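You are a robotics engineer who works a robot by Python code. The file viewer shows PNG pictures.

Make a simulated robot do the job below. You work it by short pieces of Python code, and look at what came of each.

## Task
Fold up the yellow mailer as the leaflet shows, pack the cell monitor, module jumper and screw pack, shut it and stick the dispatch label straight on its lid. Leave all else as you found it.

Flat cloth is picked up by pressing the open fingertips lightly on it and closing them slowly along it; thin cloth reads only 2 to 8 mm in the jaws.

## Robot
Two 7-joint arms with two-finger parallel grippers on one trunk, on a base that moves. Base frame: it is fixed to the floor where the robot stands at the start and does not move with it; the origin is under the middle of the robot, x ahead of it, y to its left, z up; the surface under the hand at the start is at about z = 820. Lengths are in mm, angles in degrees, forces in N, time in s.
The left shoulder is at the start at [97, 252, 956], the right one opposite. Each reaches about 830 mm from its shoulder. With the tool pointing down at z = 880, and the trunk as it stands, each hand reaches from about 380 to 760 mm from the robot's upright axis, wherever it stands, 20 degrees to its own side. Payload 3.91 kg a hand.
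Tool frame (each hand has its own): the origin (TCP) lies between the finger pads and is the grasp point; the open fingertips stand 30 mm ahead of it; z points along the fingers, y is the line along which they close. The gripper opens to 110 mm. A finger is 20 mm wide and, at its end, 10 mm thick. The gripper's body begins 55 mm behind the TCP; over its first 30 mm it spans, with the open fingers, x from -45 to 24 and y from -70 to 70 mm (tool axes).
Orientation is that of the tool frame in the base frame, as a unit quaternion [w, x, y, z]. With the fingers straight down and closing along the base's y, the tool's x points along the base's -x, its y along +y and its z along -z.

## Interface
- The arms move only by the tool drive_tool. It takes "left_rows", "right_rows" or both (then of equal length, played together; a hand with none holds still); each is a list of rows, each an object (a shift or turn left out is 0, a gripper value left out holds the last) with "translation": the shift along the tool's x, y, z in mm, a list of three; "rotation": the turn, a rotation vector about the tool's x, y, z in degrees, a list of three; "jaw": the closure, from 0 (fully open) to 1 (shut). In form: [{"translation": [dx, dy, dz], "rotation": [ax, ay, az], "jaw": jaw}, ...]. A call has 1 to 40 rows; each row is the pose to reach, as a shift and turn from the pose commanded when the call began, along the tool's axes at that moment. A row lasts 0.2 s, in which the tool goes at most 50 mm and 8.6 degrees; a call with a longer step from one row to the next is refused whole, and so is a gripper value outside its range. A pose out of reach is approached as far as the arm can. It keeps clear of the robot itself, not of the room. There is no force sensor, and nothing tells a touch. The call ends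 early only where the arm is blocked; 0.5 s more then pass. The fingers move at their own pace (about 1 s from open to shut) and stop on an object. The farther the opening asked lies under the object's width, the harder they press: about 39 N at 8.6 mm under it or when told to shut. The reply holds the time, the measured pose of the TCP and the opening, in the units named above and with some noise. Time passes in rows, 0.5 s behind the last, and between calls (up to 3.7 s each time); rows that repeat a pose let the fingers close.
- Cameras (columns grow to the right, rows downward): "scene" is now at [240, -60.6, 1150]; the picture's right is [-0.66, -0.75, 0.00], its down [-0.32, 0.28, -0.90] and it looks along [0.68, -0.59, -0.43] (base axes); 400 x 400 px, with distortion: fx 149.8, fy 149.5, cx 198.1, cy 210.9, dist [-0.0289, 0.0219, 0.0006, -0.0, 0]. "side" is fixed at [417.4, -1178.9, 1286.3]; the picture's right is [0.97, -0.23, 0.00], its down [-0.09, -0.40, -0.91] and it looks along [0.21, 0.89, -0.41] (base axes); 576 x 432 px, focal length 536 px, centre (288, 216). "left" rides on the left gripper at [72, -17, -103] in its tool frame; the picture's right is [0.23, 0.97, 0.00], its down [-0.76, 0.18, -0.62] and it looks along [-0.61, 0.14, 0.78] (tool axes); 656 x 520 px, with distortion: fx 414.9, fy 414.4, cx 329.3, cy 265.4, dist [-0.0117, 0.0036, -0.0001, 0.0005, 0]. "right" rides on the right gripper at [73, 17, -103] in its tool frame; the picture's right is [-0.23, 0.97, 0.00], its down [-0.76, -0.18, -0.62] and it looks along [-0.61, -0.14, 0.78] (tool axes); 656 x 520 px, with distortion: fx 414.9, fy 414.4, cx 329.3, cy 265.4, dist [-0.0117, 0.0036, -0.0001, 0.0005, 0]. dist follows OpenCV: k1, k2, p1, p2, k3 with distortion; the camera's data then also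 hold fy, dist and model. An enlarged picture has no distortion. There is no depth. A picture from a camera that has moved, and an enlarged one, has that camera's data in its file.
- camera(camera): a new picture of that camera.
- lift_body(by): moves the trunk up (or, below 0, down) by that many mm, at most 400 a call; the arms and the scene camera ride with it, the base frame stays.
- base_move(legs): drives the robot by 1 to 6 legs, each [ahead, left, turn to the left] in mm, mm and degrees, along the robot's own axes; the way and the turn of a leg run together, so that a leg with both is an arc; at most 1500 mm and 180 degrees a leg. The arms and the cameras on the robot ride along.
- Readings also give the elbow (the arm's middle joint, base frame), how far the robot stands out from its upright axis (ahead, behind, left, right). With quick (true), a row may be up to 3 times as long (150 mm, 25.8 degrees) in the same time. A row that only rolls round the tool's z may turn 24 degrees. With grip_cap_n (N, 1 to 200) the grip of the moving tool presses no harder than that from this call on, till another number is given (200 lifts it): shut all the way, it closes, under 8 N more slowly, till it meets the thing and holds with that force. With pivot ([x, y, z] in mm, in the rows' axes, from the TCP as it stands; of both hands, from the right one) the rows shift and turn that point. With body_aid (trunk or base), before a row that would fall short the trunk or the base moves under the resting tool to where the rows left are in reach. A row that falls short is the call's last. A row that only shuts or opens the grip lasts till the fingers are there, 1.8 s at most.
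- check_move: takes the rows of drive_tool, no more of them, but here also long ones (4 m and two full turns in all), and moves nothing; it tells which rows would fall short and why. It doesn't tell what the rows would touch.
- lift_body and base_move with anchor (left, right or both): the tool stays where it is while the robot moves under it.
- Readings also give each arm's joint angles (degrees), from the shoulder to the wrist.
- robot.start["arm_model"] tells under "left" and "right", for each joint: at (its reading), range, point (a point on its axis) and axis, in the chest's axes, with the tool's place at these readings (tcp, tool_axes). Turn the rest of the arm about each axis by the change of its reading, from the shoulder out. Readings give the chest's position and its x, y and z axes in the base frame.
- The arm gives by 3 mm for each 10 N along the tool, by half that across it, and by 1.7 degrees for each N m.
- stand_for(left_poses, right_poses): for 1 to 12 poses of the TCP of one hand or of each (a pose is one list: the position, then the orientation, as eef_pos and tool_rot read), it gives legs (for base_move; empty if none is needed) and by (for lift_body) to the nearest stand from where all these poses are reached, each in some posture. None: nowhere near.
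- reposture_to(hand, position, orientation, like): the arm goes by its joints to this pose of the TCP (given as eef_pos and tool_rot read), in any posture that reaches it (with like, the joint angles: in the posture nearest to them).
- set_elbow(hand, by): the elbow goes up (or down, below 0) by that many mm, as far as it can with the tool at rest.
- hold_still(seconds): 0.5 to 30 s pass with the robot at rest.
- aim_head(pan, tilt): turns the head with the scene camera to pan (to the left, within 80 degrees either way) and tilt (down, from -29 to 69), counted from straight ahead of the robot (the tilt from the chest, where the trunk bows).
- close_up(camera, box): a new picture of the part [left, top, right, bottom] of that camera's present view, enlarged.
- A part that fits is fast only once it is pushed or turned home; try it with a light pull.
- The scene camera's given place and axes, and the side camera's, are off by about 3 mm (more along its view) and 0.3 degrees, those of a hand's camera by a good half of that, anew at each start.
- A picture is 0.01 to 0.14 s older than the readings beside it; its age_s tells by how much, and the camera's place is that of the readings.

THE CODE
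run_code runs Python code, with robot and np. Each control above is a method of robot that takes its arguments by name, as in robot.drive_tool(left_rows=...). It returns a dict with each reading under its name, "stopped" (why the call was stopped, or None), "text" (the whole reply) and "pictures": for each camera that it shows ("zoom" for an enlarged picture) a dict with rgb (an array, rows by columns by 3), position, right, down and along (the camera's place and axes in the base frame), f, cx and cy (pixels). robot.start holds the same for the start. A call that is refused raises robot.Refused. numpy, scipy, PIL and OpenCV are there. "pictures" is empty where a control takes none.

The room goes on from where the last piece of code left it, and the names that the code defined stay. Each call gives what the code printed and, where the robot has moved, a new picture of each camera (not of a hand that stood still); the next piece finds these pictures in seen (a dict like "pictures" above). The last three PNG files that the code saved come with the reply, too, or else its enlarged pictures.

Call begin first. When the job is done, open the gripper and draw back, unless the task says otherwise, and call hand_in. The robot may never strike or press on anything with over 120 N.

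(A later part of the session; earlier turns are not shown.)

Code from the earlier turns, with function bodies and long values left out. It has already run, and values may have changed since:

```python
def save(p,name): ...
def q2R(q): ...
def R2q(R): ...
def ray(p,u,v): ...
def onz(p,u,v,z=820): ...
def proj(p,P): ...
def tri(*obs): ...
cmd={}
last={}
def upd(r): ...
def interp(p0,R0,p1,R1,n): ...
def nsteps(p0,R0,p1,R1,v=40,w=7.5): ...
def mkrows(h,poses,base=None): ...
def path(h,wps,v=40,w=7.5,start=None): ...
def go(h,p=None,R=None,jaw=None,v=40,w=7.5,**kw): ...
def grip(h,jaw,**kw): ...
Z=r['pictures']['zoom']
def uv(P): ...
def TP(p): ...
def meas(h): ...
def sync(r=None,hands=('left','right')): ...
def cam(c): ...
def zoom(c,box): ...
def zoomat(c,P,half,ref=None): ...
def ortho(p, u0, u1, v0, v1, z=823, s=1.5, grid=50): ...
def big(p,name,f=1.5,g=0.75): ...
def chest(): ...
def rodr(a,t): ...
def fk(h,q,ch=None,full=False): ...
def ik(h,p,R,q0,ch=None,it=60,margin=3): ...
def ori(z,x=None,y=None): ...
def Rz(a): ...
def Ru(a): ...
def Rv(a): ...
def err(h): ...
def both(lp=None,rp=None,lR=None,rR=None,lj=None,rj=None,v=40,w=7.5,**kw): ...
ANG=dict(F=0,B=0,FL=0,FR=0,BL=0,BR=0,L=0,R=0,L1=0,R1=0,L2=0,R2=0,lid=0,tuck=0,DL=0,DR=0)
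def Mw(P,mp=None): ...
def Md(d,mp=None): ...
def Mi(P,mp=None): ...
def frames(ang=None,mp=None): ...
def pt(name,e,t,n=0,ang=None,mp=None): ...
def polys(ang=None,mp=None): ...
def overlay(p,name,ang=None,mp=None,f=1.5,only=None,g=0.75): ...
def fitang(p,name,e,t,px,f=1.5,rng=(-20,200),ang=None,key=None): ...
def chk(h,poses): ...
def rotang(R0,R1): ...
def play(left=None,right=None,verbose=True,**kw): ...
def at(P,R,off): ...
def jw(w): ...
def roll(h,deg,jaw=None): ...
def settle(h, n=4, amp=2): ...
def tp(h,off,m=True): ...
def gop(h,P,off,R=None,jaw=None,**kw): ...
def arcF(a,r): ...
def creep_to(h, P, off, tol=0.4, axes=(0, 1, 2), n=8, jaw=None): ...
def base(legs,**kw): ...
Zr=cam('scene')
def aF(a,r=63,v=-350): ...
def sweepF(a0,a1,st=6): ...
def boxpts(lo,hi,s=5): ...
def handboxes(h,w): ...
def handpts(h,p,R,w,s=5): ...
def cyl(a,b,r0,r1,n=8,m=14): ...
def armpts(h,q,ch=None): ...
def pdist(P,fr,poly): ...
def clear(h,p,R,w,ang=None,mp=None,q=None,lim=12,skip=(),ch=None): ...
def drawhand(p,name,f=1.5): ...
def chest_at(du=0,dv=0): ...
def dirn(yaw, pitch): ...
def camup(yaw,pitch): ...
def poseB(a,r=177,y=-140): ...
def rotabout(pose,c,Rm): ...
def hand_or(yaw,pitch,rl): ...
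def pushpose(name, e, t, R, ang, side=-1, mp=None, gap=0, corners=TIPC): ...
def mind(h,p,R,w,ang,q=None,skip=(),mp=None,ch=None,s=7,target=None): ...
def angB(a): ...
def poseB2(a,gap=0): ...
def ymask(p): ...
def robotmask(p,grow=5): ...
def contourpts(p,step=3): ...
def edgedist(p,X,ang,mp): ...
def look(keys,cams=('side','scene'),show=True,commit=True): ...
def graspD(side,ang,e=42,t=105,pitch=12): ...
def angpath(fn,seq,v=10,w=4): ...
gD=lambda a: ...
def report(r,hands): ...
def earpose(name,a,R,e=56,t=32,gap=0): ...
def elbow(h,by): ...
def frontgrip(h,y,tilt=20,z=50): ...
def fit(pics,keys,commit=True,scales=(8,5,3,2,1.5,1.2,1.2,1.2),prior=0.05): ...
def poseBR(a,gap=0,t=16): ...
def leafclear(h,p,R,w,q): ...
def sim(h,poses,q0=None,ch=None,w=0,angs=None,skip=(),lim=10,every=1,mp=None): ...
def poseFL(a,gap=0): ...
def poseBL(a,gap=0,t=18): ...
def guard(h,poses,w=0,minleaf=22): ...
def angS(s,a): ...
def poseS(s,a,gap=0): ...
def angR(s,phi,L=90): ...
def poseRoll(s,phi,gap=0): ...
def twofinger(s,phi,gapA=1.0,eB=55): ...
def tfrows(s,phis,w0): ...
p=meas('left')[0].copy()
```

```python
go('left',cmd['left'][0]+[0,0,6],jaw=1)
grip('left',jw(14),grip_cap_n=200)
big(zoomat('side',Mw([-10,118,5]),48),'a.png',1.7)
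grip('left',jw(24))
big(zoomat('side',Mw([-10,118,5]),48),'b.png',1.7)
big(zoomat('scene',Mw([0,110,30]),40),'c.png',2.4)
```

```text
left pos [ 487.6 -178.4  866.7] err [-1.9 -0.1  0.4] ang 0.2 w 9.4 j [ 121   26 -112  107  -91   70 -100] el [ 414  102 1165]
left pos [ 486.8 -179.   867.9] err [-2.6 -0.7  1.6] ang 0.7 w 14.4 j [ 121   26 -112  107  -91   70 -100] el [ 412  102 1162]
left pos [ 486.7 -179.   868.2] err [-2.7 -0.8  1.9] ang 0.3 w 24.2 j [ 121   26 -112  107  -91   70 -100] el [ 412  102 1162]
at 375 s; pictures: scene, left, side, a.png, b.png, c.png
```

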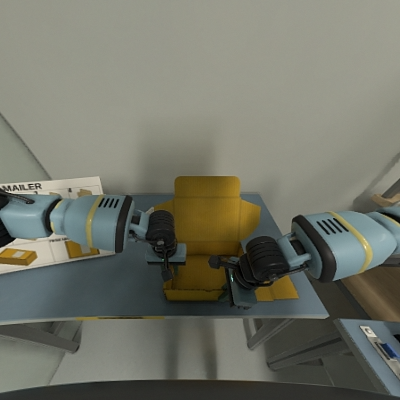

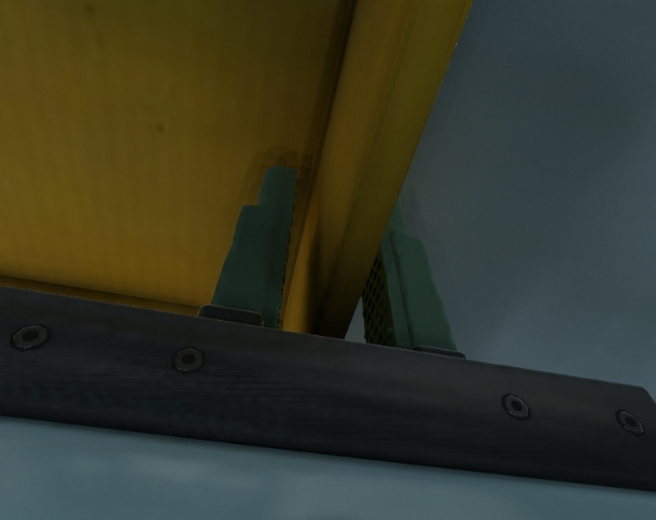

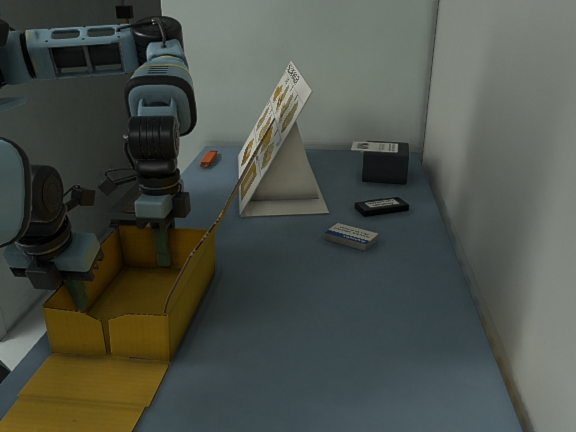

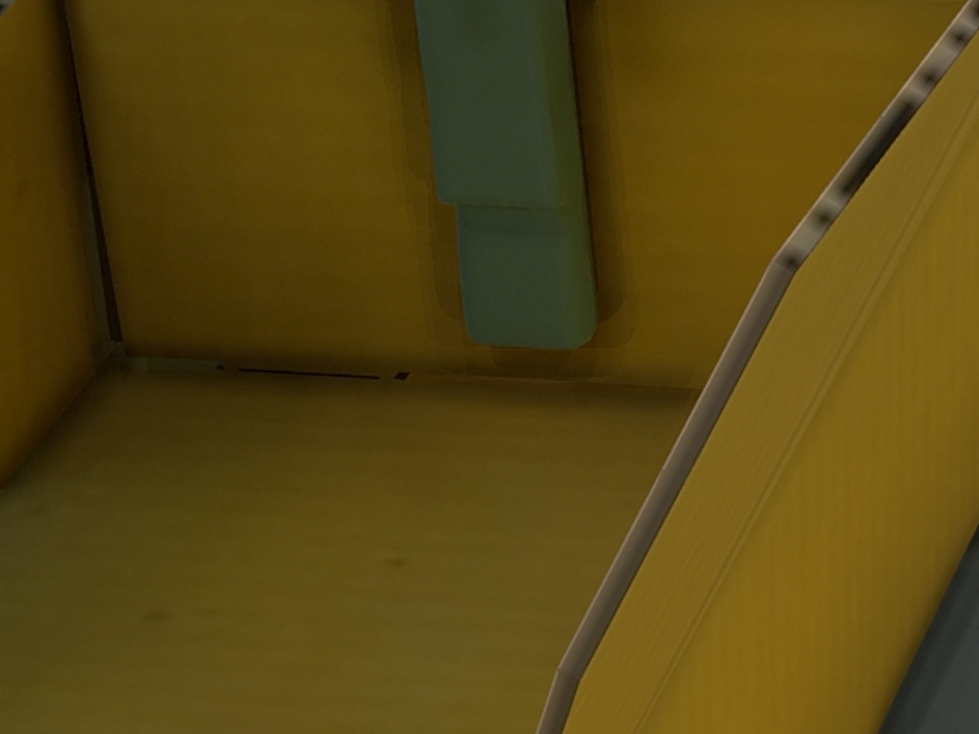

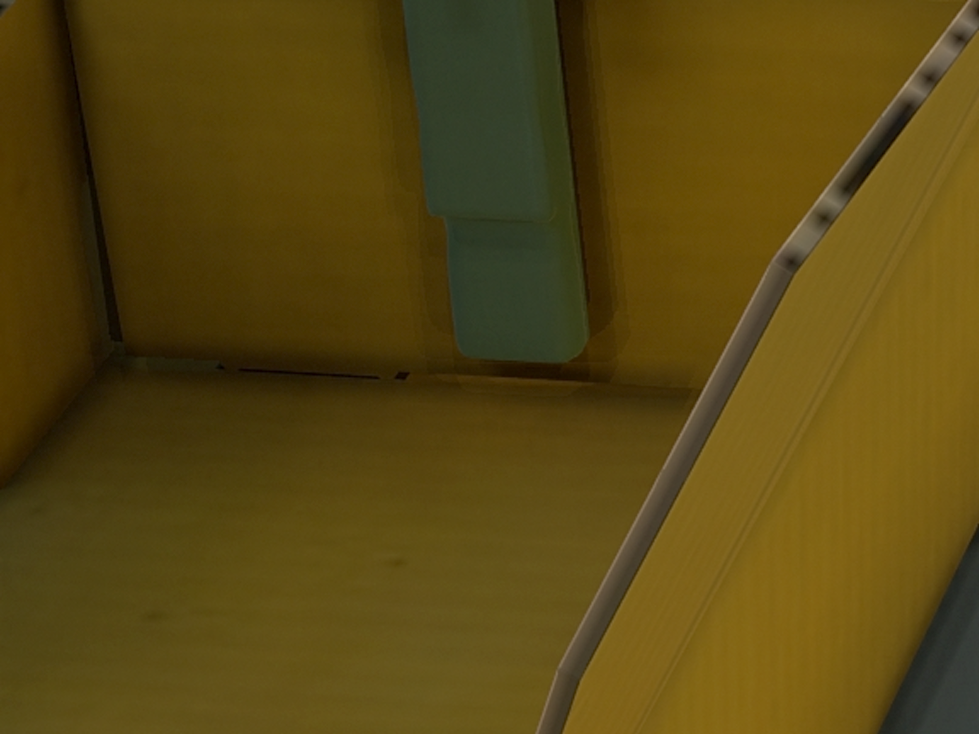

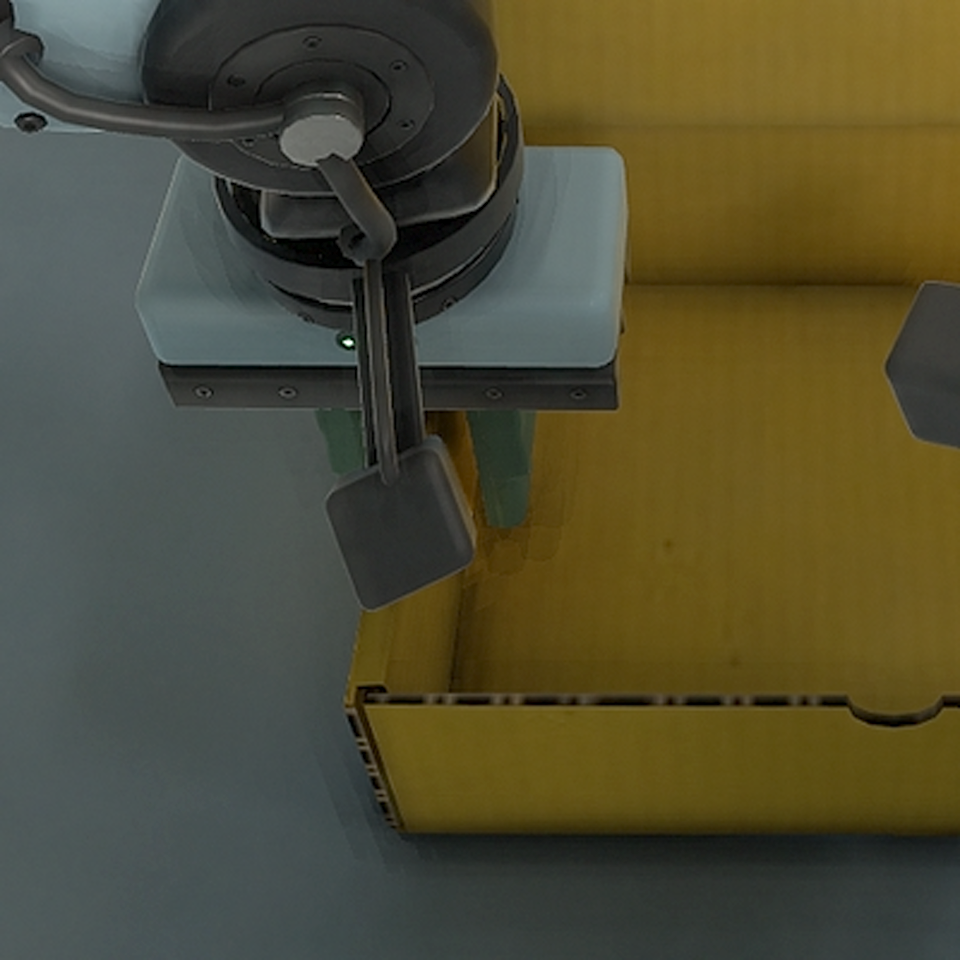

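```python
grip('left',jw(44))
go('left',Mw([0,121,125]),v=20)
grip('left',1)
settle('left')
for z in [112,109,106,104]:
    go('left',Mw([0,114,z]),verbose=False); print(z,Mi(meas('left')[0]))
big(zoomat('side',Mw([-10,118,25]),55),'a.png',1.7)
go('left',Mw([-20,130,170]),v=20)
big(zoomat('side',Mw([-10,118,25]),55),'b.png',1.7)
```

```text
left pos [ 487.  -179.1  867.5] err [-2.4 -0.9  1.2] ang 0.3 w 44.4 j [ 121   26 -112  107  -91   70 -100] el [ 412   99 1161]
left pos [ 487.3 -181.7  947.7] err [-1.4 -1.2  1.2] ang 0.3 w 44.4 j [ 129   27 -106  109  -82   77 -101] el [ 404  105 1204]
left pos [ 487.6 -181.9  947.8] err [-1.2 -1.4  1.3] ang 0.3 w 0.0 j [ 129   27 -106  109  -82   77 -101] el [ 404  105 1204]
left bias [-0.84 -0.57  0.3 ] [-0.1   0.25  0.12]
112 [ -1.92 116.13 112.3 ]
109 [ -0.65 115.53 110.3 ]
106 [  0.34 115.46 107.9 ]
104 [  0.34 115.14 107.5 ]
left pos [ 471.2 -172.3  990.9] err [ 2.5 -0.9 -0.6] ang 0.1 w 0.0 j [ 132   30 -103  113  -78   80 -100] el [ 390  123 1229]
at 383 s; pictures: scene, left, side, a.png, b.png
```

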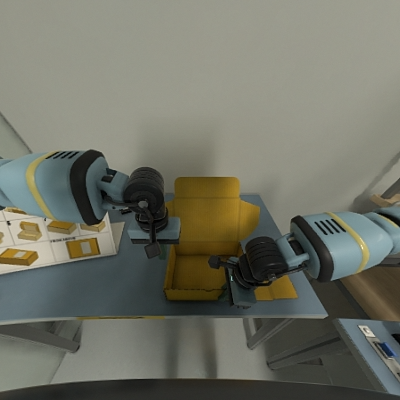

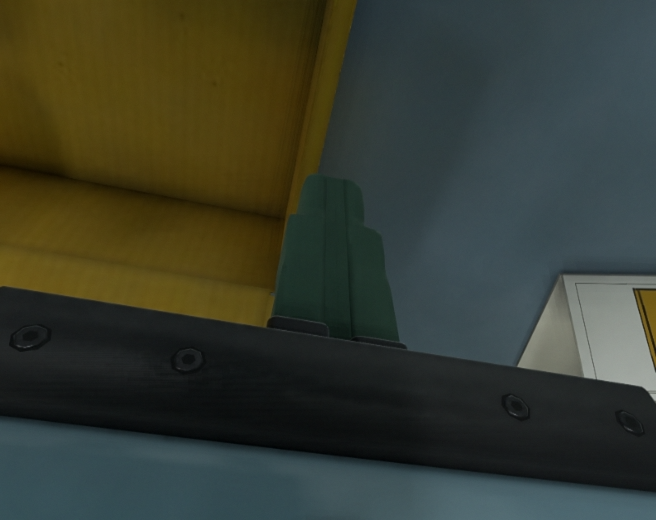

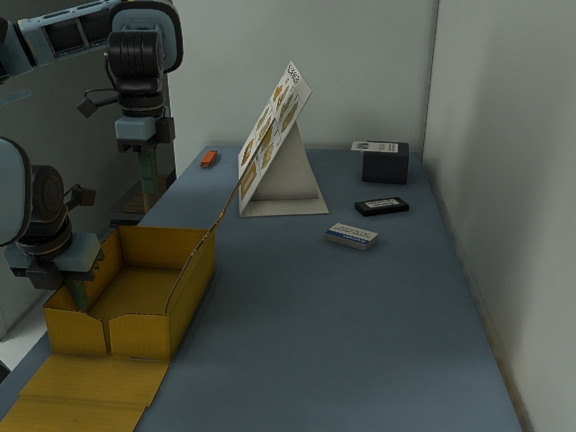

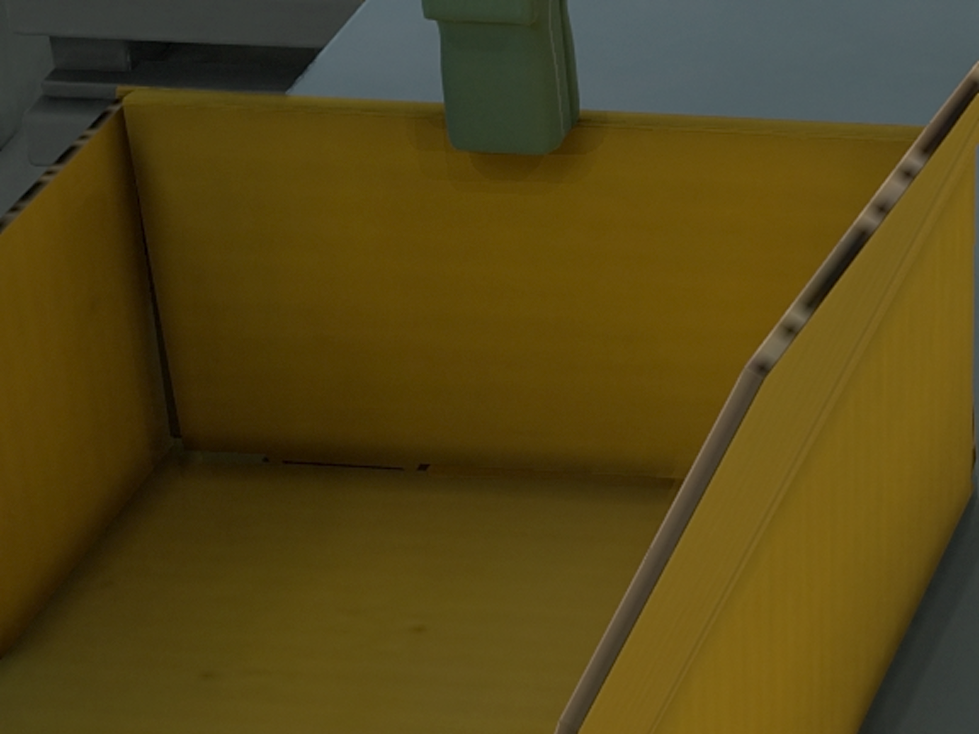

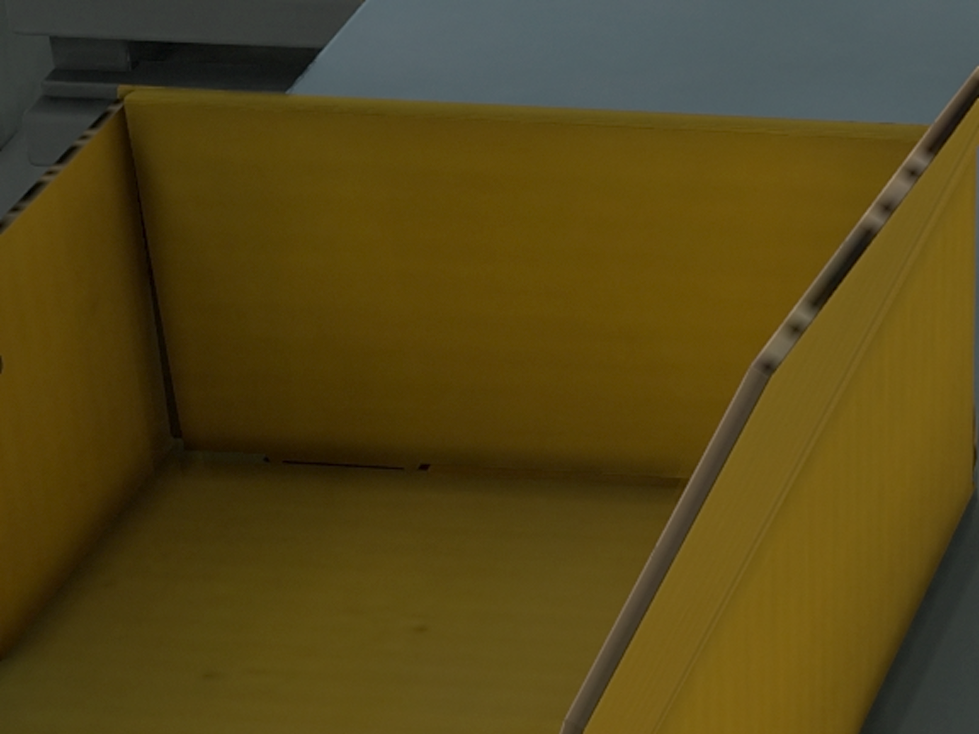

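```python
ANG.update(L=89,L1=91,L2=89)
grip('right',jw(40)); go('right',cmd['right'][0]-cmd['right'][1][:,2]*90,v=25)
RS=poseS('R',0)[1]
go('right',at(Mw([0,-300,110]),RS,[0,0,30]),RS,1)
pics=look(['u','v','yaw','F','B','lid'],('side','scene','right'))
```

```text
right pos [ 405.4 -348.5  872.5] err [-0.2 -1.4  1. ] ang 0.2 w 39.3 j [ 124   35 -118  126  -99   48    2] el [ 383 -693 1173]
right pos [ 404.6 -378.9  958.7] err [-1.1 -1.   2.6] ang 0.2 w 39.3 j [ 136   44 -112  132  -82   55   -7] el [ 347 -735 1215]
right pos [ 482.3 -627.8  947.7] err [-1.4 -2.  -1. ] ang 0.3 w 0.0 j [ 116   82 -105  101  -35   60  -87] el [ 170 -848 1138]
fit {'u': 489.2, 'v': -301.8, 'yaw': -0.5, 'F': 90.3, 'B': 87.4, 'lid': -29.5} n 461 med 0.84
at 387 s; pictures: scene, right, side, a.png, b.png, c.png
```

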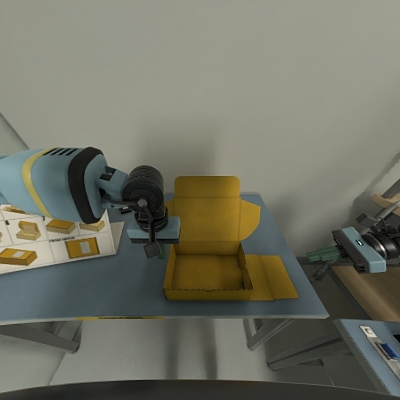

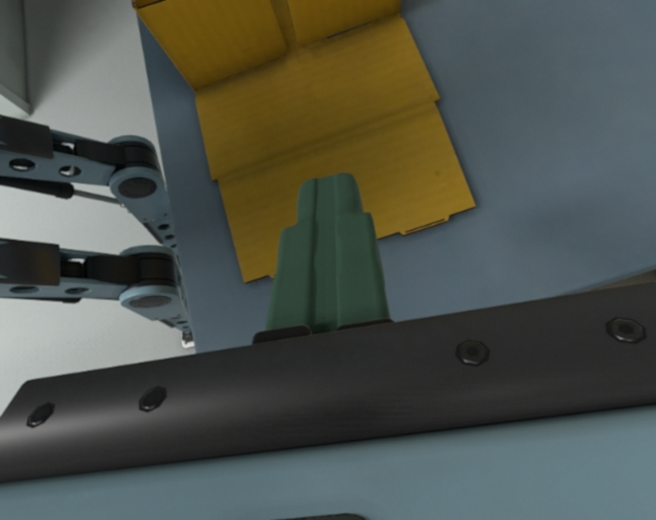

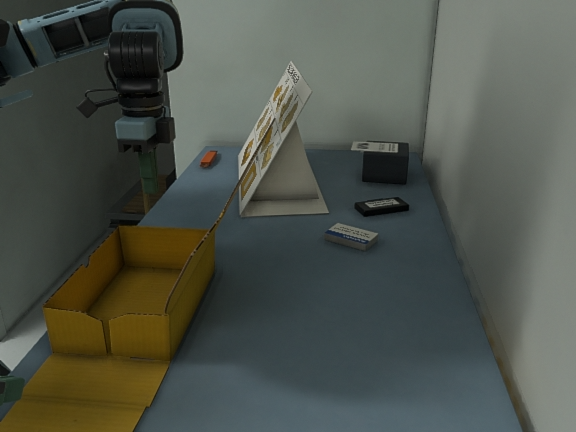

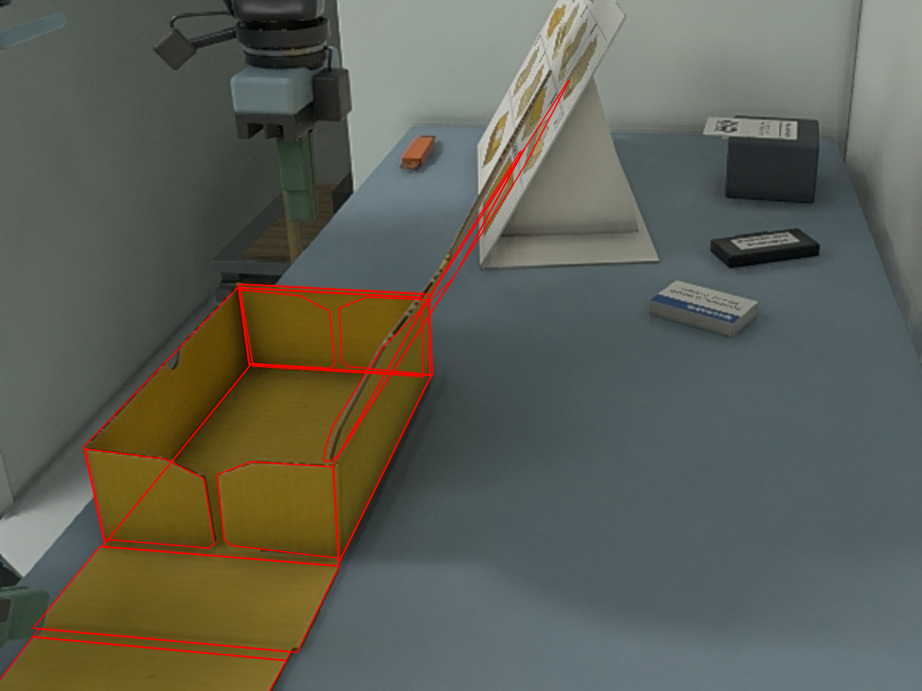

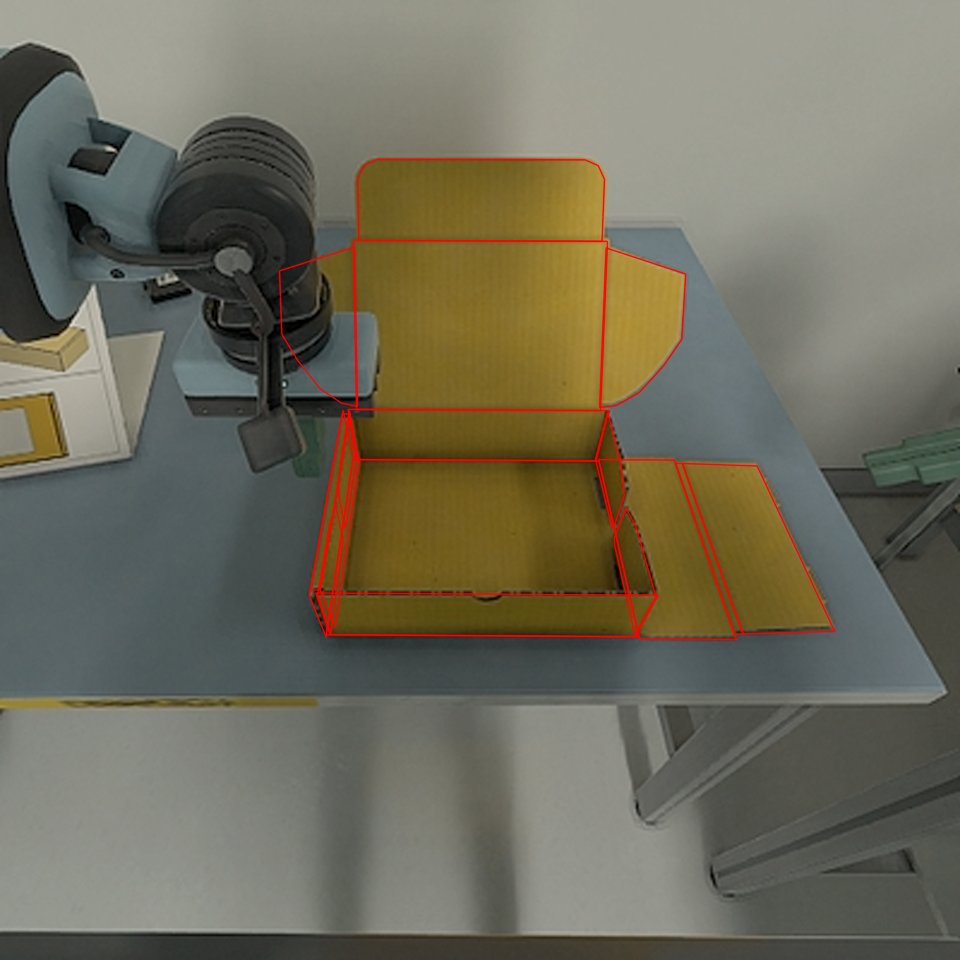

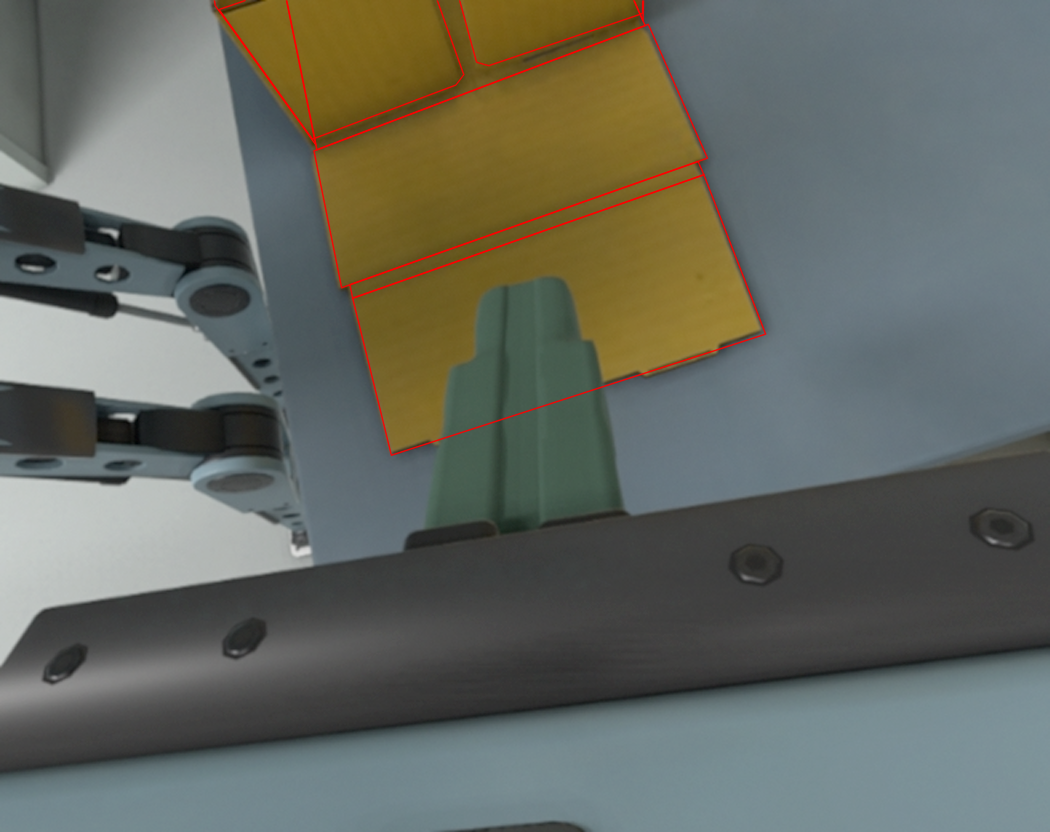

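```python
ZT=TP(Z)
print('other leaflet top',tri((ZT,264,182),(Zr,198,177.5)),tri((ZT,348.5,185.5),(Zr,276.7,185.3)),'bottom',onz(ZT,255,226),onz(ZT,345,239))
p,R=frontgrip('left',42)
go('left',p-R[:,2]*95,R,jw(40))
go('left',p,R,v=15); grip('left',1)
RS=poseS('R',0)[1]
settle('right')
gop('right',Mw([0,-305,10]),[0,0,30],RS,v=20)
G0=cmd['left']; piv=Mw([0,128,-1.5])
play(left=[rotabout(G0,piv,Ru(-a)) for a in np.arange(1,7.1,1)])
overlay(cam('right'),'c.png')
```

```text
other leaflet top (array([  359.1 , -1169.59,  1078.67]), [1.9, 1.9]) (array([  -72.24, -1178.12,  1079.44]), [2.9, 2.9]) bottom [ 359.19 -977.73  820.  ] [  -74.8  -1021.48   820.  ]
left pos [ 408.4 -225.2  961.3] err [-0.   1.4  0.5] ang 0.2 w 40.1 j [ 132   33 -109  127  -85   54    1] el [ 386  135 1221]
left pos [ 407.1 -258.6  871. ] err [-1.   0.4 -0.5] ang 0.3 w 40.1 j [ 121   25 -114  121 -100   49    8] el [ 415   95 1166]
left pos [ 409.1 -256.4  871.7] err [1.  2.6 0.2] ang 0.2 w 2.8 j [ 121   25 -114  121 -100   49    8] el [ 413   91 1166]
right bias [-1.27 -1.33 -0.61] [0.01 0.07 0.17]
right pos [ 483.4 -630.4  850.4] err [0.7 0.7 1.7] ang 0.3 w 0.0 j [ 106   76 -110   93  -27   53 -104] el [ 201 -842 1114]
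left pos [ 407.9 -251.7  880.8] err [-0.3  0.5 -0.7] ang 0.2 w 2.8 j [ 121   30 -114  124 -101   43    5] el [ 402  126 1160]
at 398 s; pictures: scene, right, left, side, c.png
```

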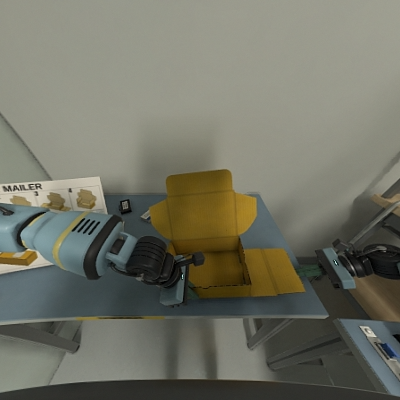

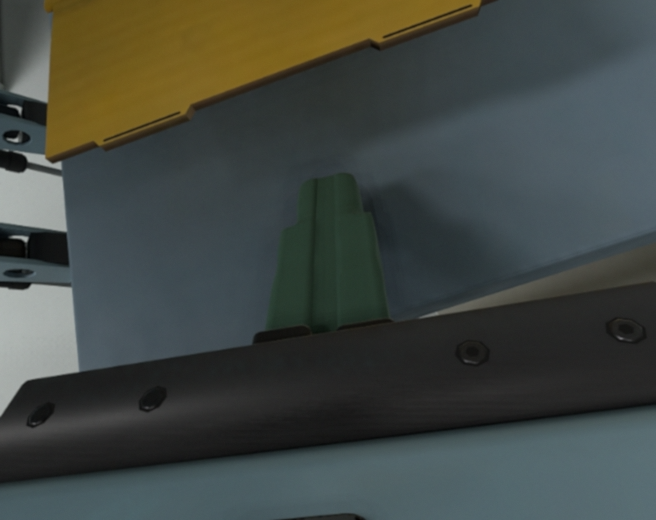

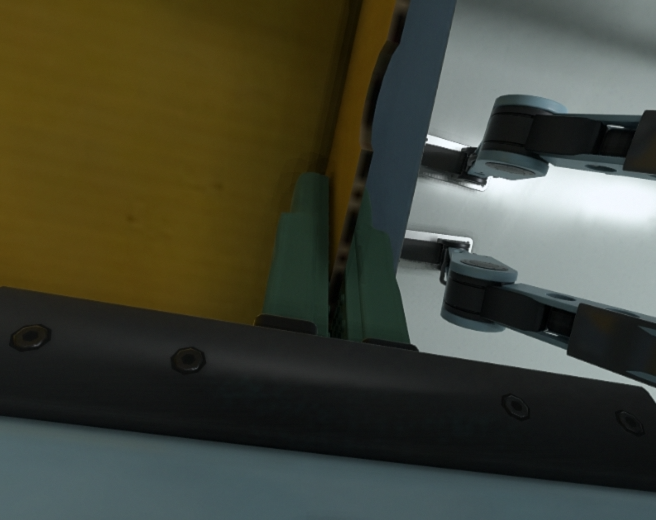

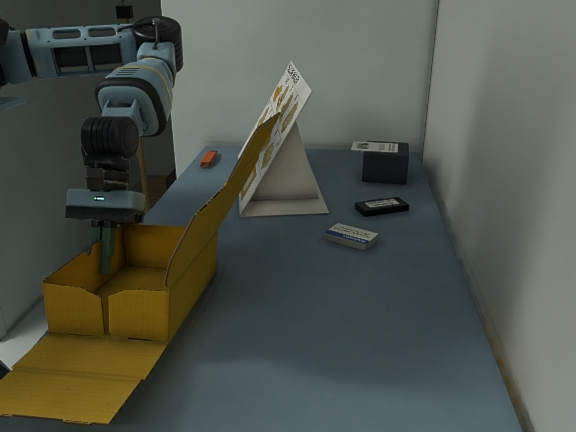

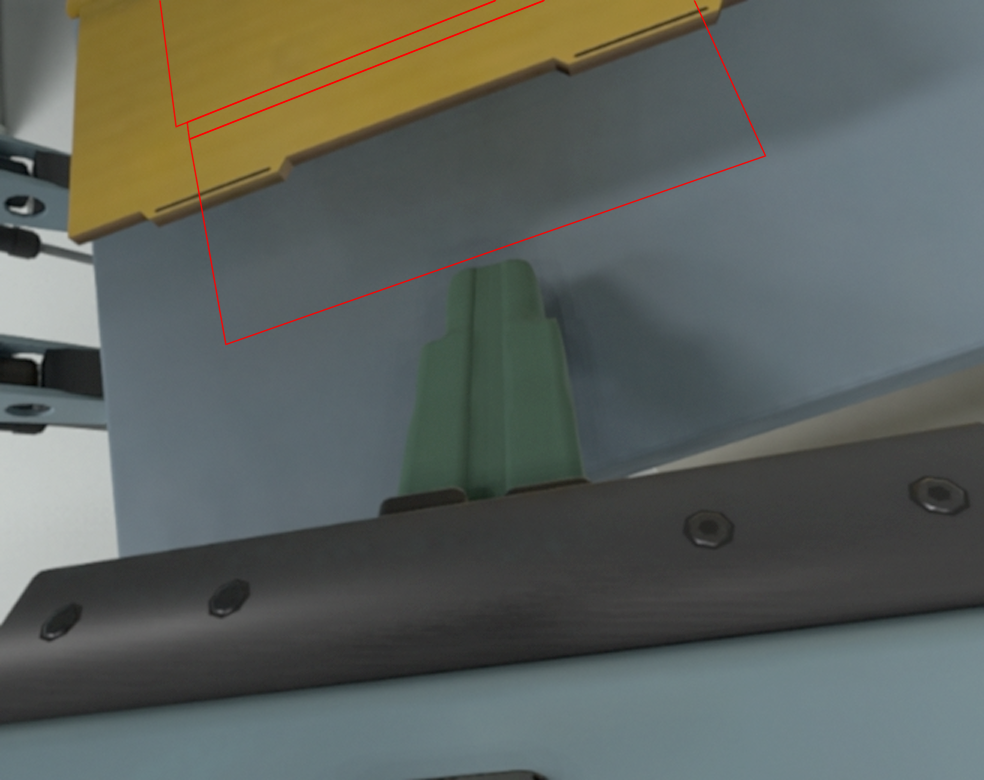

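```python
gop('right',Mw([0,-262,10]),[0,0,30],v=12)
play(left=[rotabout(G0,piv,Ru(-a)) for a in np.arange(6,-0.1,-1)])
play(right=[poseS('R',a) for a in np.linspace(8,90,21)])
overlay(zoomat('scene',Mw([0,-80,60]),70),'a.png',angS('R',90),f=2.4)
play(right=[poseRoll('R',f) for f in np.linspace(32,80,10)])
overlay(zoomat('scene',Mw([0,-80,60]),60),'b.png',angR('R',80),f=2.4)
overlay(cam('right'),'c.png',angR('R',80))
```

```text
right pos [ 483.1 -587.8  848.4] err [ 0.   0.3 -0.3] ang 0.3 w 0.0 j [ 107   74 -112   98  -29   46 -100] el [ 212 -837 1115]
left pos [ 408.6 -256.7  871.7] err [0.5 2.3 0.2] ang 0.3 w 2.8 j [ 122   25 -114  121 -100   48    8] el [ 413   91 1168]
right pos [ 487.5 -428.9  970. ] err [-0.5  0.7  1.6] ang 0.1 w 0.0 j [ 124   61 -111  114  -41   39  -68] el [ 281 -806 1162]
right pos [ 489.4 -391.5  942.5] err [1.  0.8 0.2] ang 0.3 w 0.0 j [ 134   48 -124  115  -56   34  -48] el [ 332 -755 1206]
at 408 s; pictures: scene, right, left, side, a.png, b.png, c.png
```

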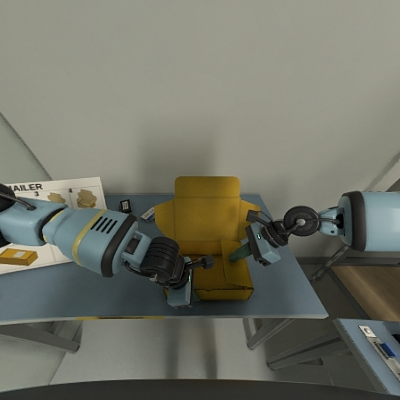

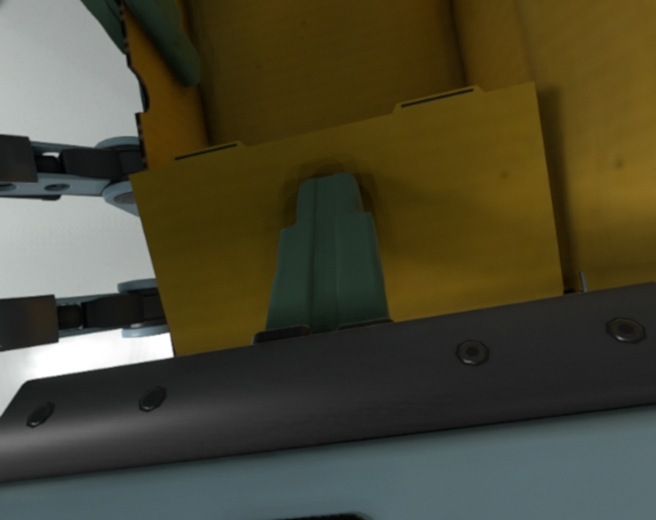

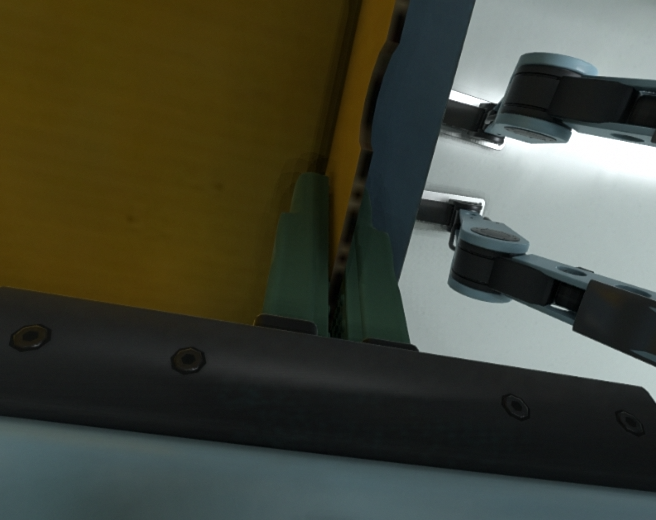

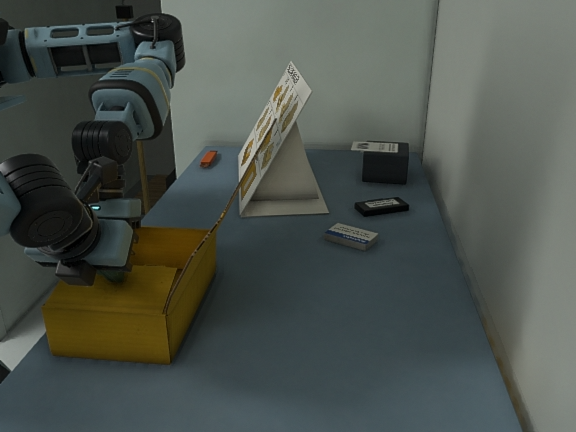

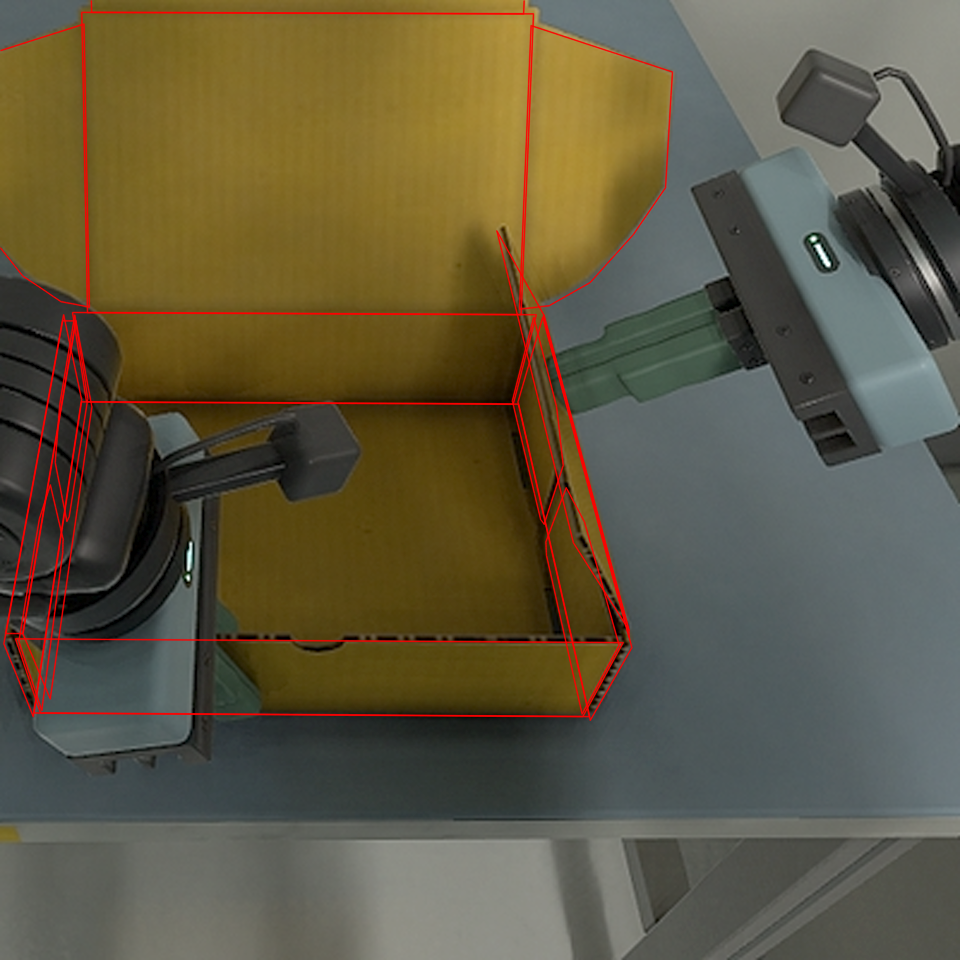

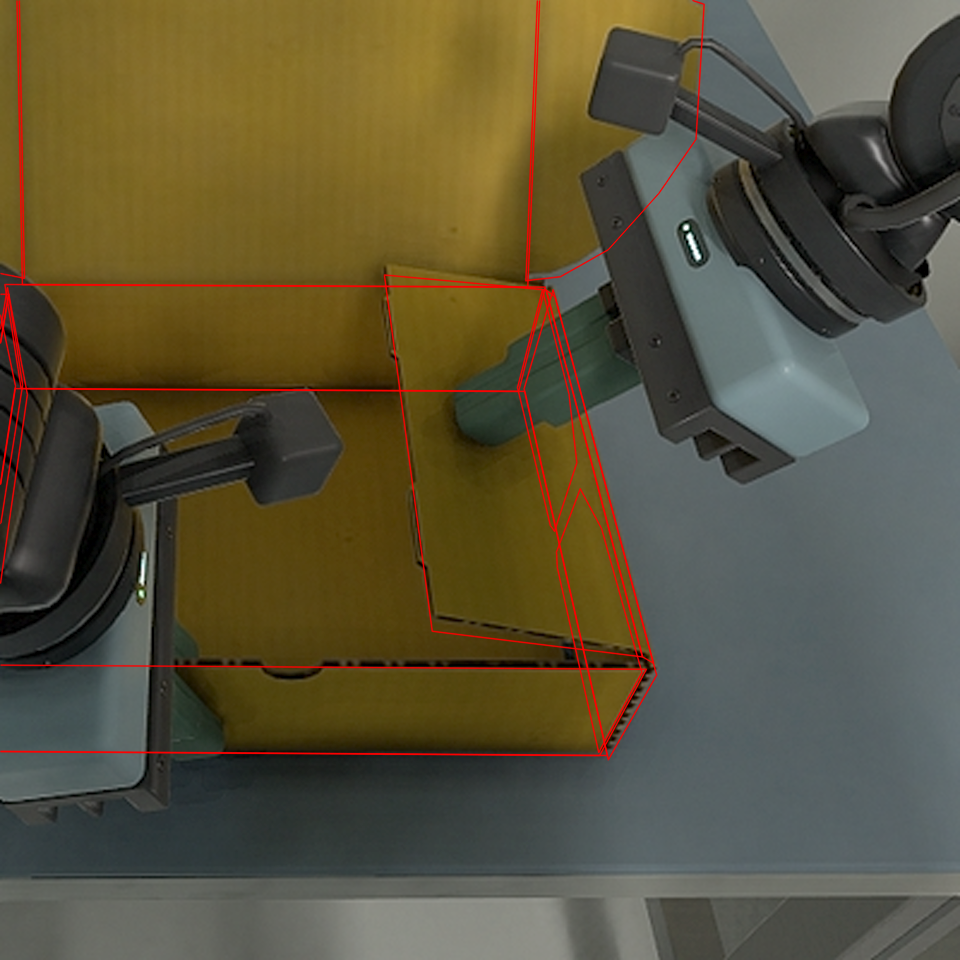

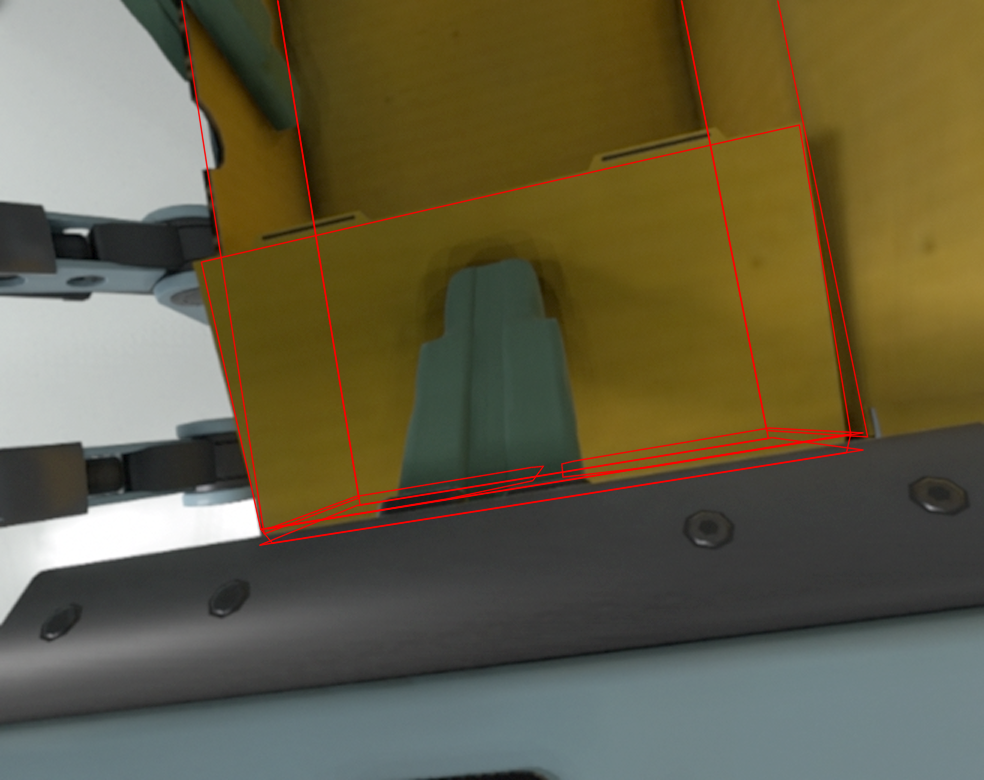

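```python
play(right=[poseRoll('R',f) for f in [85,90,95,100]])
play(right=[poseRoll('R',f) for f in np.linspace(90,30,6)]+[poseS('R',a) for a in [85,78,70,62,55]])
go('right',cmd['right'][0]+[0,-30,10])
ANG.update(angR('R',58,64))
p,R,w,_=twofinger('R',60)
Wp=path('right',[(p+[0,-95,10],R,jw(w))])
q=sim('right',Wp,w=w,every=6)
play(right=Wp)
settle('right')
go('right',p+[0,-30,3],v=12); go('right',p,v=6)
def tfrows(s,phis,w0):
    out=[]; wl=w0
    for f in phis:
        p,R,w,_=twofinger(s,f,eB=np.interp(f,[110,150],[55,63]))
        if abs(w-wl)>=3.2: wl=w
        out.append((p+R[:,1]*(1 if s=='R' else -1)*(wl-w)/2,R,jw(wl)))
    return out,wl
rows,wl=tfrows('R',np.arange(64,137,4),w); play(right=rows)
overlay(zoomat('scene',Mw([0,-100,60]),60),'a.png',angR('R',136),f=2.4)
rows,wl=tfrows('R',np.arange(139,164,3),wl); play(right=rows)
big(zoomat('scene',Mw([0,-100,30]),45),'b.png',2.4)
print(Mi(meas('right')[0]))
```

```text
right pos [ 488.5 -387.2  928. ] err [ 0.1 -0.6  1.1] ang 0.1 w 0.0 j [ 136   43 -127  115  -60   33  -41] el [ 350 -735 1220]
right pos [ 488.3 -517.3  957.7] err [1.2 0.6 1.7] ang 0.2 w 0.0 j [ 118   71 -108  108  -37   51  -80] el [ 233 -829 1151]
right pos [ 487.4 -545.   967.7] err [0.2 2.9 1.7] ang 0.1 w 0.0 j [ 119   74 -107  106  -36   56  -82] el [ 221 -835 1151]
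0 [ 487. -546.  964.] e0 [ 118   73 -106  106  -37   56  -89] el [ 219 -834 1146] [] 
6 [ 488. -533.  949.] e0 [ 114   71 -102  106  -43   56 -125] el [ 230 -830 1139] [] 
12 [ 488. -521.  934.] e0 [ 110   70  -98  109  -51   53 -161] el [ 235 -827 1131] [] 
right pos [ 487.9 -520.1  936.1] err [-0.1  0.8  1.7] ang 0.1 w 79.2 j [ 115   70 -103  109  -49   52 -161] el [ 239 -831 1134]
right bias [-0.05  0.82  1.54] [-0.03  0.05  0.04]
right pos [ 488.8 -455.   927.3] err [ 0.7  0.9 -0.1] ang 0.1 w 79.2 j [ 114   63 -103  113  -55   44 -151] el [ 276 -808 1127]
right pos [ 488.4 -426.6  923.9] err [ 0.4 -0.7 -0.5] ang 0.0 w 79.2 j [ 114   59 -105  113  -58   40 -147] el [ 294 -793 1132]
right pos [ 487.5 -405.3  888.7] err [-0.7 -0.2  0.7] ang 0.2 w 51.8 j [ 132   31 -121  111  -84   62 -104] el [ 392 -673 1213]
right pos [ 488.5 -414.1  869. ] err [ 0.4  0.  -1. ] ang 0.3 w 32.6 j [ 131   30 -123  111  -87   62 -103] el [ 394 -670 1203]
[   0.38 -112.29   47.5 ]
at 427 s; pictures: scene, right, side, a.png, b.png
```

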